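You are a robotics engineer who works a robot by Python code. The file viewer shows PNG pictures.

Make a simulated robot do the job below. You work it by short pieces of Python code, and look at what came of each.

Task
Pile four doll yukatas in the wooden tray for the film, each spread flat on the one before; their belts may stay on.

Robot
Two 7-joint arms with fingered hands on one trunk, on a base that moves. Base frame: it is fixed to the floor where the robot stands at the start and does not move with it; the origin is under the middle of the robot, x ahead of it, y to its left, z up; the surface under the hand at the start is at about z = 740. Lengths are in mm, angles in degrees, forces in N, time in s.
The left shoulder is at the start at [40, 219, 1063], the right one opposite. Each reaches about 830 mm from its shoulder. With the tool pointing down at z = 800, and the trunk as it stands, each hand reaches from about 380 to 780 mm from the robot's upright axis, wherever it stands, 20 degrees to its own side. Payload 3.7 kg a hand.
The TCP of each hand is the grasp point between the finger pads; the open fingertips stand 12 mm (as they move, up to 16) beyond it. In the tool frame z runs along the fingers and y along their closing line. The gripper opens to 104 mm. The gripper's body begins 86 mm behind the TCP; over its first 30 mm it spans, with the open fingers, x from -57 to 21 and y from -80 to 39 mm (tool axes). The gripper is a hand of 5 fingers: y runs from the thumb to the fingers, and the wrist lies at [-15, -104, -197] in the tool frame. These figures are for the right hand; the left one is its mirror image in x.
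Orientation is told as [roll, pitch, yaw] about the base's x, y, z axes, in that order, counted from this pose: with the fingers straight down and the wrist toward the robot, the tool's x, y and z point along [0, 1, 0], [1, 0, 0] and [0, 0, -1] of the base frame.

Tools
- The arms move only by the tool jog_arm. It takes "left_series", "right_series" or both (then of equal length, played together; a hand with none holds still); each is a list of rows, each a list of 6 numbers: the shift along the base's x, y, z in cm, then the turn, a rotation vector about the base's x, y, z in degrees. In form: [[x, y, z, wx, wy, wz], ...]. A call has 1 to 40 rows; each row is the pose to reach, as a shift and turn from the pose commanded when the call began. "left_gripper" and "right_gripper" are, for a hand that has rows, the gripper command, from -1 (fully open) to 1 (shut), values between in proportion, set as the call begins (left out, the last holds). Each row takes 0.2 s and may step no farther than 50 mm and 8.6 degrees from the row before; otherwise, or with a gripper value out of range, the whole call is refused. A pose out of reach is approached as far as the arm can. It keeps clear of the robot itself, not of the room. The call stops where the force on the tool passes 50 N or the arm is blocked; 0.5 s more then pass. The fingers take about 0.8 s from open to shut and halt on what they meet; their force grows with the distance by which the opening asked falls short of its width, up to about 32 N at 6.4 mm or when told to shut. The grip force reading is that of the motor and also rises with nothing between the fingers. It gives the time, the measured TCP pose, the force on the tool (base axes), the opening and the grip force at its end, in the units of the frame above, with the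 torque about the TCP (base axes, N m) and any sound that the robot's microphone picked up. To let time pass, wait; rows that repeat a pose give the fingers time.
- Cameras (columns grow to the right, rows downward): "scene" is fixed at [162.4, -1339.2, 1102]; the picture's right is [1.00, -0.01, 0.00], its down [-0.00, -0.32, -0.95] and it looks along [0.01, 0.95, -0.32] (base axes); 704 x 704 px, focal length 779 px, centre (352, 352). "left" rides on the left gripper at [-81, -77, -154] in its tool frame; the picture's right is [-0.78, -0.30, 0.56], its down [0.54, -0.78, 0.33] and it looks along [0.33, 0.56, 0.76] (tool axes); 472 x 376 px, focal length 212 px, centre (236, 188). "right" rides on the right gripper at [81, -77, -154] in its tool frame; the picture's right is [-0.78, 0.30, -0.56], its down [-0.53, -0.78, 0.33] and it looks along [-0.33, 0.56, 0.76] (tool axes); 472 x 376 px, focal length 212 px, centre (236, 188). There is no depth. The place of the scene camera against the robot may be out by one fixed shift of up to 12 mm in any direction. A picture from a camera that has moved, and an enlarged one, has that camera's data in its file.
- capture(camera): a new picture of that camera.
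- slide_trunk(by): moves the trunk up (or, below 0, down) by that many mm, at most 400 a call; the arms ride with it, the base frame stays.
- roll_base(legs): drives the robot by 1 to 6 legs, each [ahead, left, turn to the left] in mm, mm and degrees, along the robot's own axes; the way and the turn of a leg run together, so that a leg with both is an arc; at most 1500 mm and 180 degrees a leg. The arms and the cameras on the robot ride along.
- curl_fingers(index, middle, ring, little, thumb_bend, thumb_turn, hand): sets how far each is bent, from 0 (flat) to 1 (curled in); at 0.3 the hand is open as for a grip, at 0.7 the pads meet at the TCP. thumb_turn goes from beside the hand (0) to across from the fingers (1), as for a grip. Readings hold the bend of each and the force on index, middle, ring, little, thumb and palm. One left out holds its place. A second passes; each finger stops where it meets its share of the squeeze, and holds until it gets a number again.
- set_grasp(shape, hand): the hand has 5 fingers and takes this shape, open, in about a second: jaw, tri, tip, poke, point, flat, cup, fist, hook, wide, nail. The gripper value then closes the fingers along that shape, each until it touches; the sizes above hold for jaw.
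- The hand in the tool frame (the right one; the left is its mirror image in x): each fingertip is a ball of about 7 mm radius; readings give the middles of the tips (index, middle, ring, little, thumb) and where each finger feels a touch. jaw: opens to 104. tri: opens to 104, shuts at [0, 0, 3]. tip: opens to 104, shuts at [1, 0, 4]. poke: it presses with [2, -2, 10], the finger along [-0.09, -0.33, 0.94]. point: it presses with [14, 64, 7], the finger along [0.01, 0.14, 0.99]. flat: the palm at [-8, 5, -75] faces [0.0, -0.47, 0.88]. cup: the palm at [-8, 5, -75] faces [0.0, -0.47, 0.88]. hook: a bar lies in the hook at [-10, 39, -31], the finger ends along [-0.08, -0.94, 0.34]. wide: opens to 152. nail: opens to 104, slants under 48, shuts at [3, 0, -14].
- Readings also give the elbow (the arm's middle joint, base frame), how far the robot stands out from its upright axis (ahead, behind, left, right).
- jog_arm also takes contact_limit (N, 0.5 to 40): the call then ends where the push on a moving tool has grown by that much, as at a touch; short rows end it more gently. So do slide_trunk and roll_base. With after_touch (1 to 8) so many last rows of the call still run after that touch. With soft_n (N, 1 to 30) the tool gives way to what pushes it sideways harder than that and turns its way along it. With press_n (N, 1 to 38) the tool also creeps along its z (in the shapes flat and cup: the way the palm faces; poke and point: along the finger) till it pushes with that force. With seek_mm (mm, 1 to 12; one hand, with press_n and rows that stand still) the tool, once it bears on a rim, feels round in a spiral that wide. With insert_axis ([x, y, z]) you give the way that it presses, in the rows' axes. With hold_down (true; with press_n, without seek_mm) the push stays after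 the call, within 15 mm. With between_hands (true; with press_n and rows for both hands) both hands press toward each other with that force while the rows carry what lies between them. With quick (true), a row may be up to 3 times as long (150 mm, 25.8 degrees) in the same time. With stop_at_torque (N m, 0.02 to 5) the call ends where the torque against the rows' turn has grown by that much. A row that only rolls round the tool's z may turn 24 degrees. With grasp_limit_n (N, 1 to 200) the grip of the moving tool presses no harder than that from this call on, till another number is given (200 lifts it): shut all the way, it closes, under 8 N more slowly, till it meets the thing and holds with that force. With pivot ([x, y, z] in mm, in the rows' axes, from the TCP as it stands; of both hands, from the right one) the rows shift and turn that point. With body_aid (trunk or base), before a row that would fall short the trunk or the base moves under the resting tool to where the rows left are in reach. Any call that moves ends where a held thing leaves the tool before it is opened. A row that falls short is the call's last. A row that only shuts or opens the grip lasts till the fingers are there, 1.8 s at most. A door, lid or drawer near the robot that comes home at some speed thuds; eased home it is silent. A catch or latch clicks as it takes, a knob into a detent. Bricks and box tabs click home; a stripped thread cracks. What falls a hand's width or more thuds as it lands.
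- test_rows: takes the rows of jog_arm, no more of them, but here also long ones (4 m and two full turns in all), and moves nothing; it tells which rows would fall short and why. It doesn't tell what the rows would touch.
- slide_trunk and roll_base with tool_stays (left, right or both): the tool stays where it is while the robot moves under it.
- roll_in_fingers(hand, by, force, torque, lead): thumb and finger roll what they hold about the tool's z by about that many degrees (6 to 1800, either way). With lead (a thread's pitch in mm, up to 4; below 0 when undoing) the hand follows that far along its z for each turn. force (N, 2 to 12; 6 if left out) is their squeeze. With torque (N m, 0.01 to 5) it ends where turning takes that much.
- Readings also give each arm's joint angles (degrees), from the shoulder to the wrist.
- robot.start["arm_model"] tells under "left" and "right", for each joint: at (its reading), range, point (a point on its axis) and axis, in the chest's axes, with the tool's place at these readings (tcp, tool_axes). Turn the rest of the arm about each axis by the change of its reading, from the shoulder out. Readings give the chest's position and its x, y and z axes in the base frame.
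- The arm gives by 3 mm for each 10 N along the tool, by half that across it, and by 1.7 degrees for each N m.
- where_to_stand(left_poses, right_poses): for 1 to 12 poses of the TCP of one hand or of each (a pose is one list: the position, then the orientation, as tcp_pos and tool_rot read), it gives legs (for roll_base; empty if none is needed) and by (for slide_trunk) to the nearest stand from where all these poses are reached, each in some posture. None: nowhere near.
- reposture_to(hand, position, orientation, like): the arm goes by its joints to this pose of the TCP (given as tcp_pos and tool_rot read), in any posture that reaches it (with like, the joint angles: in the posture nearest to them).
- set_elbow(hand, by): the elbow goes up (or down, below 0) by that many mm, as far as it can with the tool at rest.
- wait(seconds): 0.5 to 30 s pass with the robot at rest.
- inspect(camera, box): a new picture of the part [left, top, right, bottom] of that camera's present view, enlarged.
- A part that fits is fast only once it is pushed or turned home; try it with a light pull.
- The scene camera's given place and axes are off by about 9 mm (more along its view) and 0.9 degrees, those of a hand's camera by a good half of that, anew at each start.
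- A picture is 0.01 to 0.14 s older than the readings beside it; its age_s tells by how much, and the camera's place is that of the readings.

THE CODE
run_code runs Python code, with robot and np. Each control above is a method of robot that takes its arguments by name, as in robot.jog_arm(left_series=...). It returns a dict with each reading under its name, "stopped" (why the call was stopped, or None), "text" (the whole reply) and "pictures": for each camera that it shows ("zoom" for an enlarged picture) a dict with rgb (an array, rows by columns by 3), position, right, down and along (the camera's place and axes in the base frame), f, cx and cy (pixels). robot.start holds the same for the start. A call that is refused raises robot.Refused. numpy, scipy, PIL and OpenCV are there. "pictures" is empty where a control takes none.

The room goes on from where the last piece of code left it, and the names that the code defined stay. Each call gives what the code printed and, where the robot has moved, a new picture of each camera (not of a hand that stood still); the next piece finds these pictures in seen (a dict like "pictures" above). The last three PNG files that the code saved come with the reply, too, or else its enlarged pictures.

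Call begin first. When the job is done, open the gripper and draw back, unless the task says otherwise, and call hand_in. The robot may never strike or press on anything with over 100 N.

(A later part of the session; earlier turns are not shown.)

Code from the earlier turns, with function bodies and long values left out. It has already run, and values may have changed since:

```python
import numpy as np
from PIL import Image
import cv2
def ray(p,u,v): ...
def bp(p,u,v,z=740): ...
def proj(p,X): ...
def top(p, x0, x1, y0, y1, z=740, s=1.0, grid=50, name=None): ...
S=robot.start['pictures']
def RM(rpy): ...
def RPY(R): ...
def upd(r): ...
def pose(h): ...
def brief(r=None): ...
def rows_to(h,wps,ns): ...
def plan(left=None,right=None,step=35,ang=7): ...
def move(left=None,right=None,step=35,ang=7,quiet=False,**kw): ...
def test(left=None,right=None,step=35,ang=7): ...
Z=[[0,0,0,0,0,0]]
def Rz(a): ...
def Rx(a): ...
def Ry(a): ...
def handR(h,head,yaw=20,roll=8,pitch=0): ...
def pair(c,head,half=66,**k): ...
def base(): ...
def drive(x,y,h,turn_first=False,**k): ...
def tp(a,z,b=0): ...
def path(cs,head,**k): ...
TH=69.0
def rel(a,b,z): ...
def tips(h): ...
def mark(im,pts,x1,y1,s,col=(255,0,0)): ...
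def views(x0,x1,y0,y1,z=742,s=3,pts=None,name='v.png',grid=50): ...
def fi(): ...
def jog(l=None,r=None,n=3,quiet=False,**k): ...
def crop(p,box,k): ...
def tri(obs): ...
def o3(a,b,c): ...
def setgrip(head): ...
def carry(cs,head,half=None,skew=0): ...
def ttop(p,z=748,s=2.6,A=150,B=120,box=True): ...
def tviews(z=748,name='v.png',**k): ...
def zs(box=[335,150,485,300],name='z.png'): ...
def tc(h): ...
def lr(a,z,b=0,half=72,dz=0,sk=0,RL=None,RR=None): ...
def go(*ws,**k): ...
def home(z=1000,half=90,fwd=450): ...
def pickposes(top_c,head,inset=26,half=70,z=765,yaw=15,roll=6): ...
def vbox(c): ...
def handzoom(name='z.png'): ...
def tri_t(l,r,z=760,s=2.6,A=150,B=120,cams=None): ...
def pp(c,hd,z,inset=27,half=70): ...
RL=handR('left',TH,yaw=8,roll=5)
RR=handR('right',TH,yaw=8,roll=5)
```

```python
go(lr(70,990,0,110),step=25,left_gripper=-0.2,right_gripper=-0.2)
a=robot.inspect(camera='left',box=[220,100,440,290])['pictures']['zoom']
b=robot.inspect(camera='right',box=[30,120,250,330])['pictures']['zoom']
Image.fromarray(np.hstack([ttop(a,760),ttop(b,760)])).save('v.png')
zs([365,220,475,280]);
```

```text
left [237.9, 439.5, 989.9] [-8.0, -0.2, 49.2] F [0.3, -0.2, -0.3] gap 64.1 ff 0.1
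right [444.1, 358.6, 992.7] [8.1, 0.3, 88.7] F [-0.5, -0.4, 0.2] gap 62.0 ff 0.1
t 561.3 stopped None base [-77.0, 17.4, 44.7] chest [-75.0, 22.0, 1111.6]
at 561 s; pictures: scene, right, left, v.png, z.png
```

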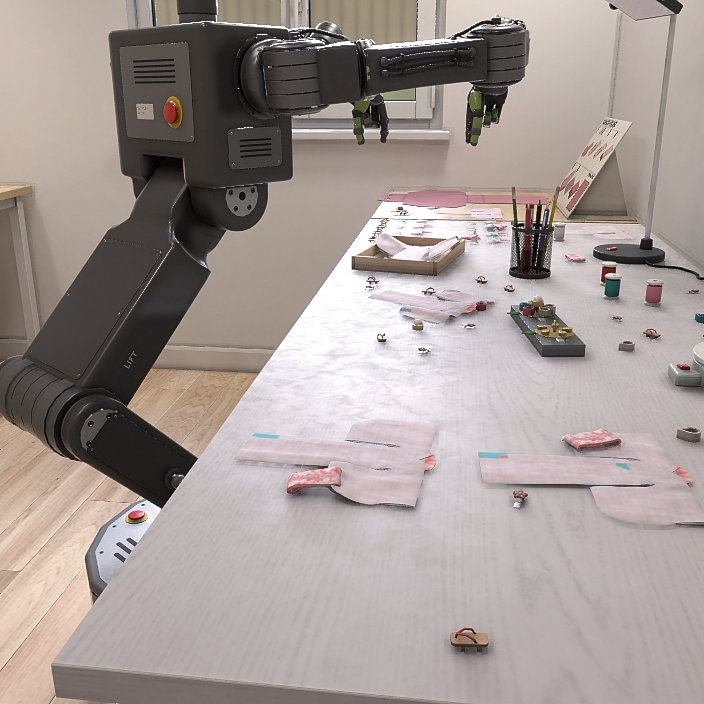

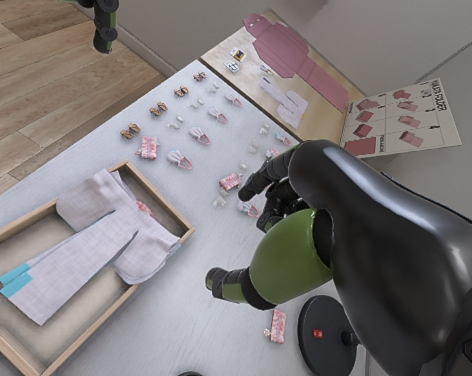

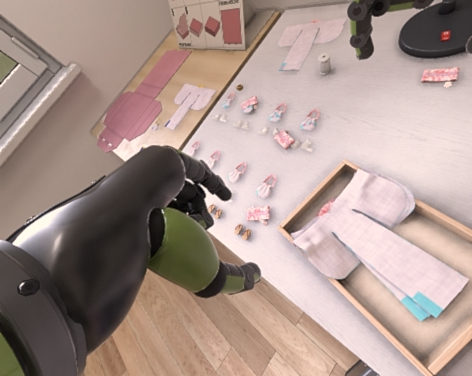

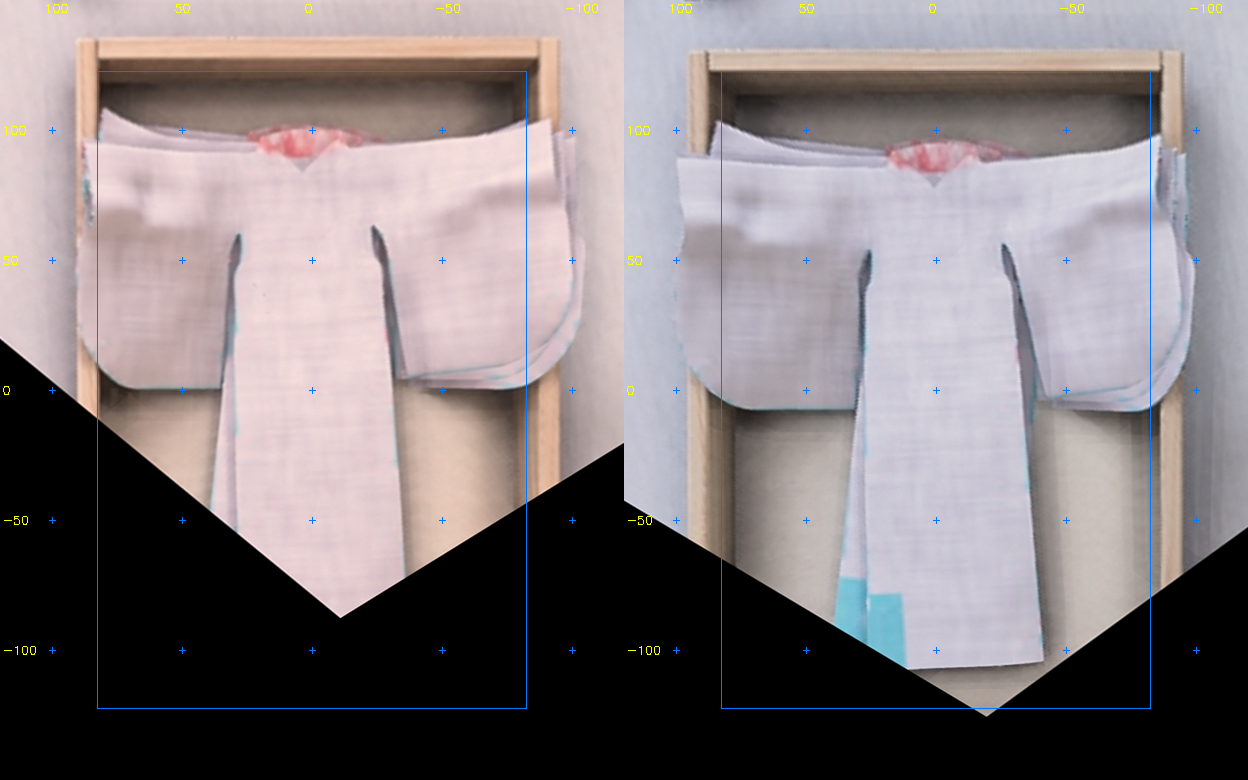

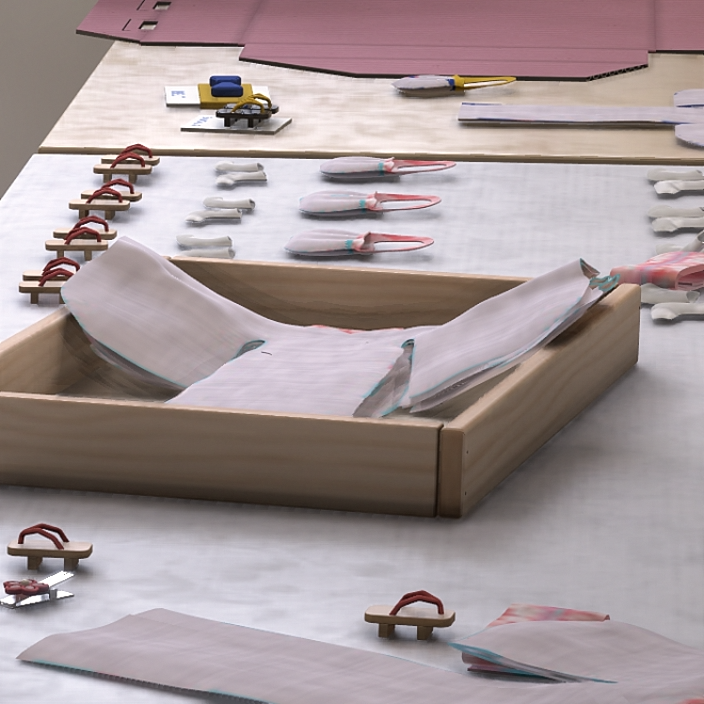

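```python
home(z=1020,half=110)
drive(-330,20,45)
r=upd(robot.jog_arm(left_series=Z*3,right_series=Z*3,left_gripper=-1,right_gripper=-1))
r=upd(robot.wait(seconds=10)); brief()
p=robot.capture(camera='scene')['pictures']['scene']
a=S['scene']['rgb'];b=p['rgb']
d=np.abs(cv2.GaussianBlur(a,(3,3),0).astype(int)-cv2.GaussianBlur(b,(3,3),0).astype(int)).max(2)
Image.fromarray(np.hstack([b,np.repeat(np.clip(d*5,0,255).astype(np.uint8)[...,None],3,2)])).save('v.png')
zs([340,190,480,290]);
```

```text
left [167.1, 409.7, 1018.6] [-8.4, -0.1, 24.6] F [-0.2, -0.1, -0.2] gap 64.1 ff 0.0
right [321.3, 255.7, 1021.2] [8.0, -0.1, 64.8] F [-0.6, 0.2, -0.6] gap 62.0 ff 0.0
t 563.5 stopped None base [-77.0, 17.4, 44.7] chest [-76.1, 20.5, 1109.0]
left [-87.8, 415.4, 1020.0] [-8.2, -0.2, 24.4] F [-0.3, 0.5, -0.1] gap 64.1 ff 0.1
right [65.9, 261.0, 1020.7] [8.0, -0.2, 64.5] F [-0.9, 0.5, -0.5] gap 62.0 ff 0.0
t 565.8 stopped None base [-332.9, 22.4, 44.3] chest [-331.3, 27.7, 1109.6]
left [-86.4, 415.6, 1019.2] [-8.2, -0.1, 24.3] F [0.2, 0.0, -0.3] gap 97.2 ff 0.0
right [67.2, 260.7, 1019.6] [8.1, -0.1, 64.5] F [0.5, 0.4, -0.3] gap 90.4 ff 0.0
t 582.3 stopped None base [-333.0, 22.4, 44.3] chest [-330.7, 27.3, 1108.7]
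at 584 s; pictures: scene, right, left, v.png, z.png
```

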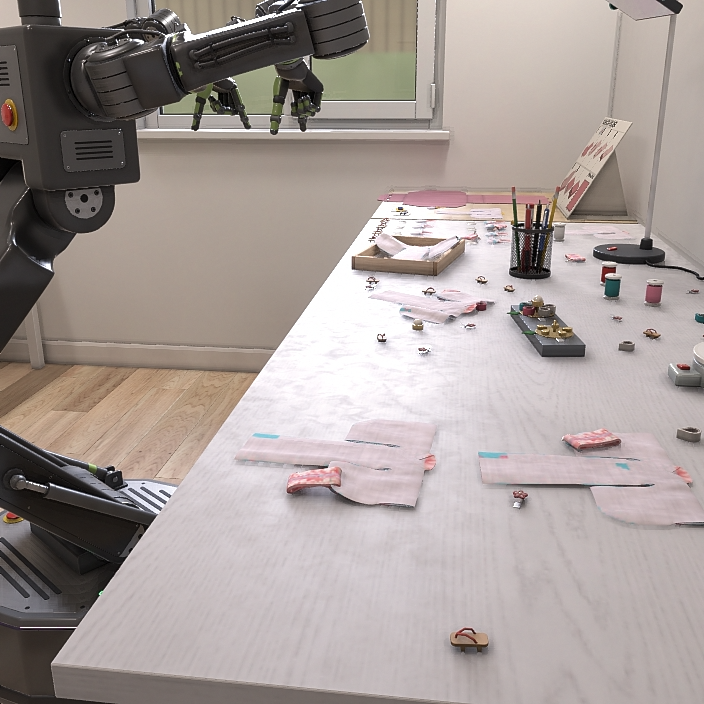

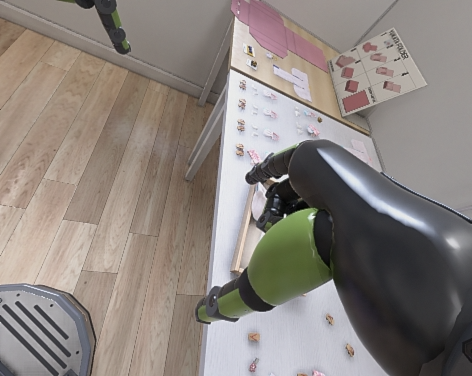

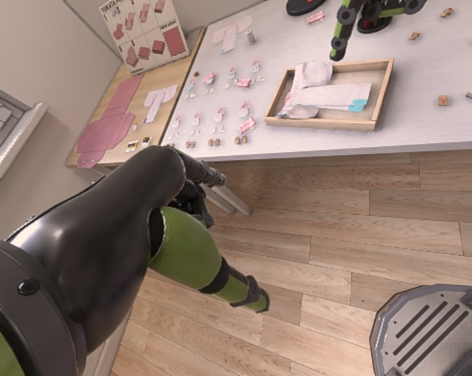

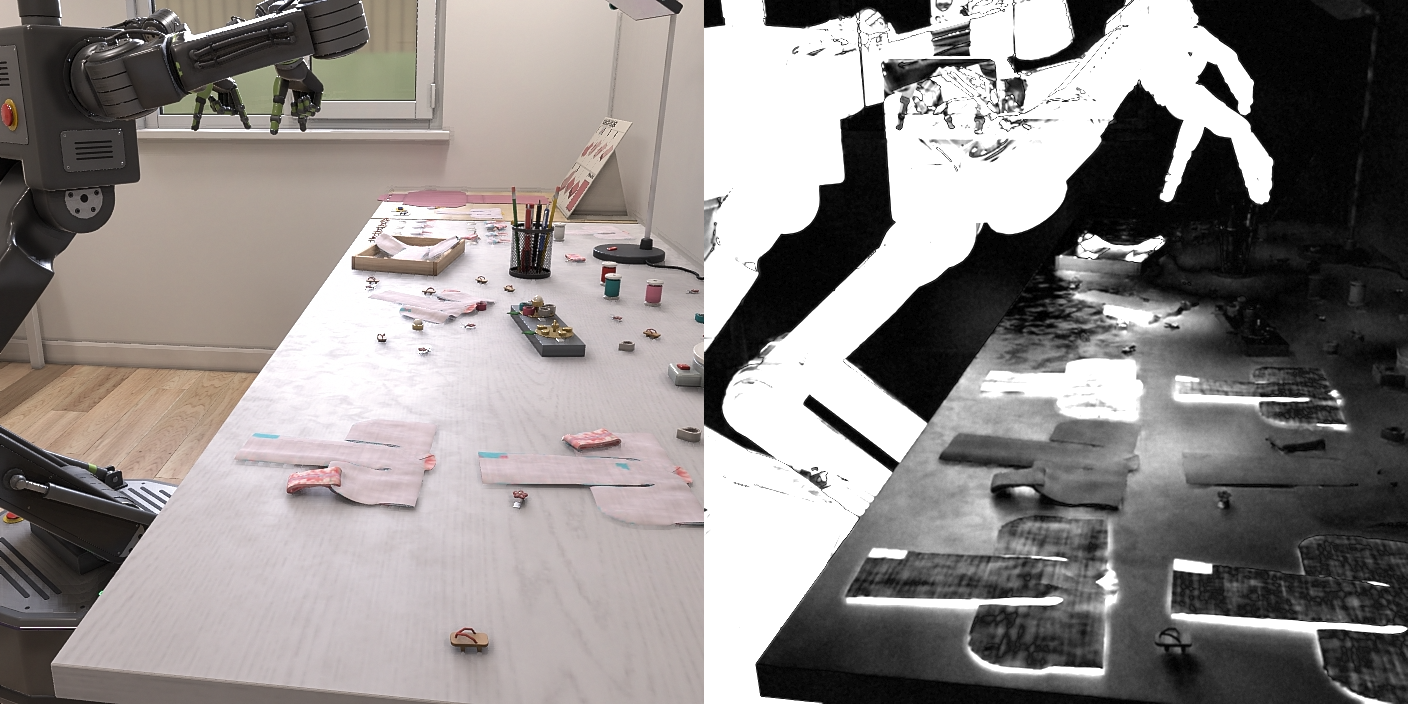

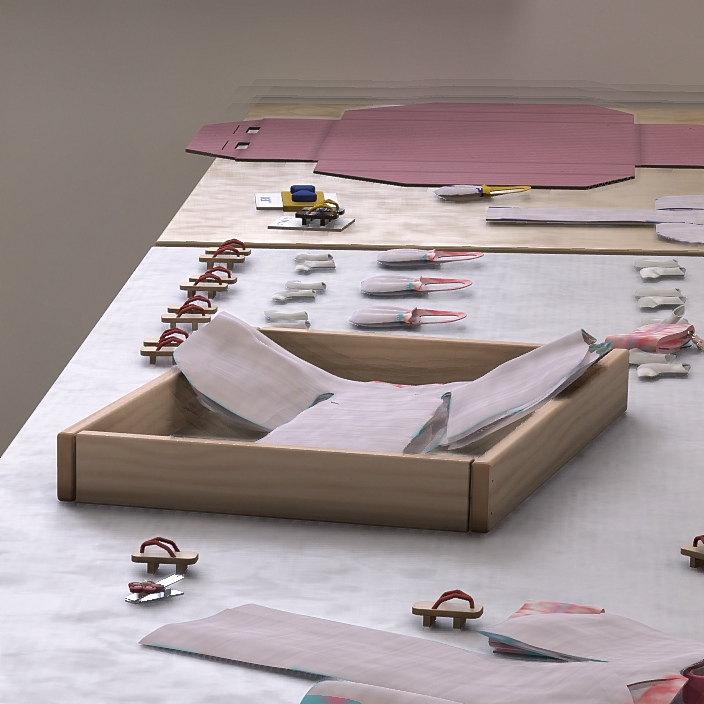

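Request:
hand_in()

```text
Handed in.
```

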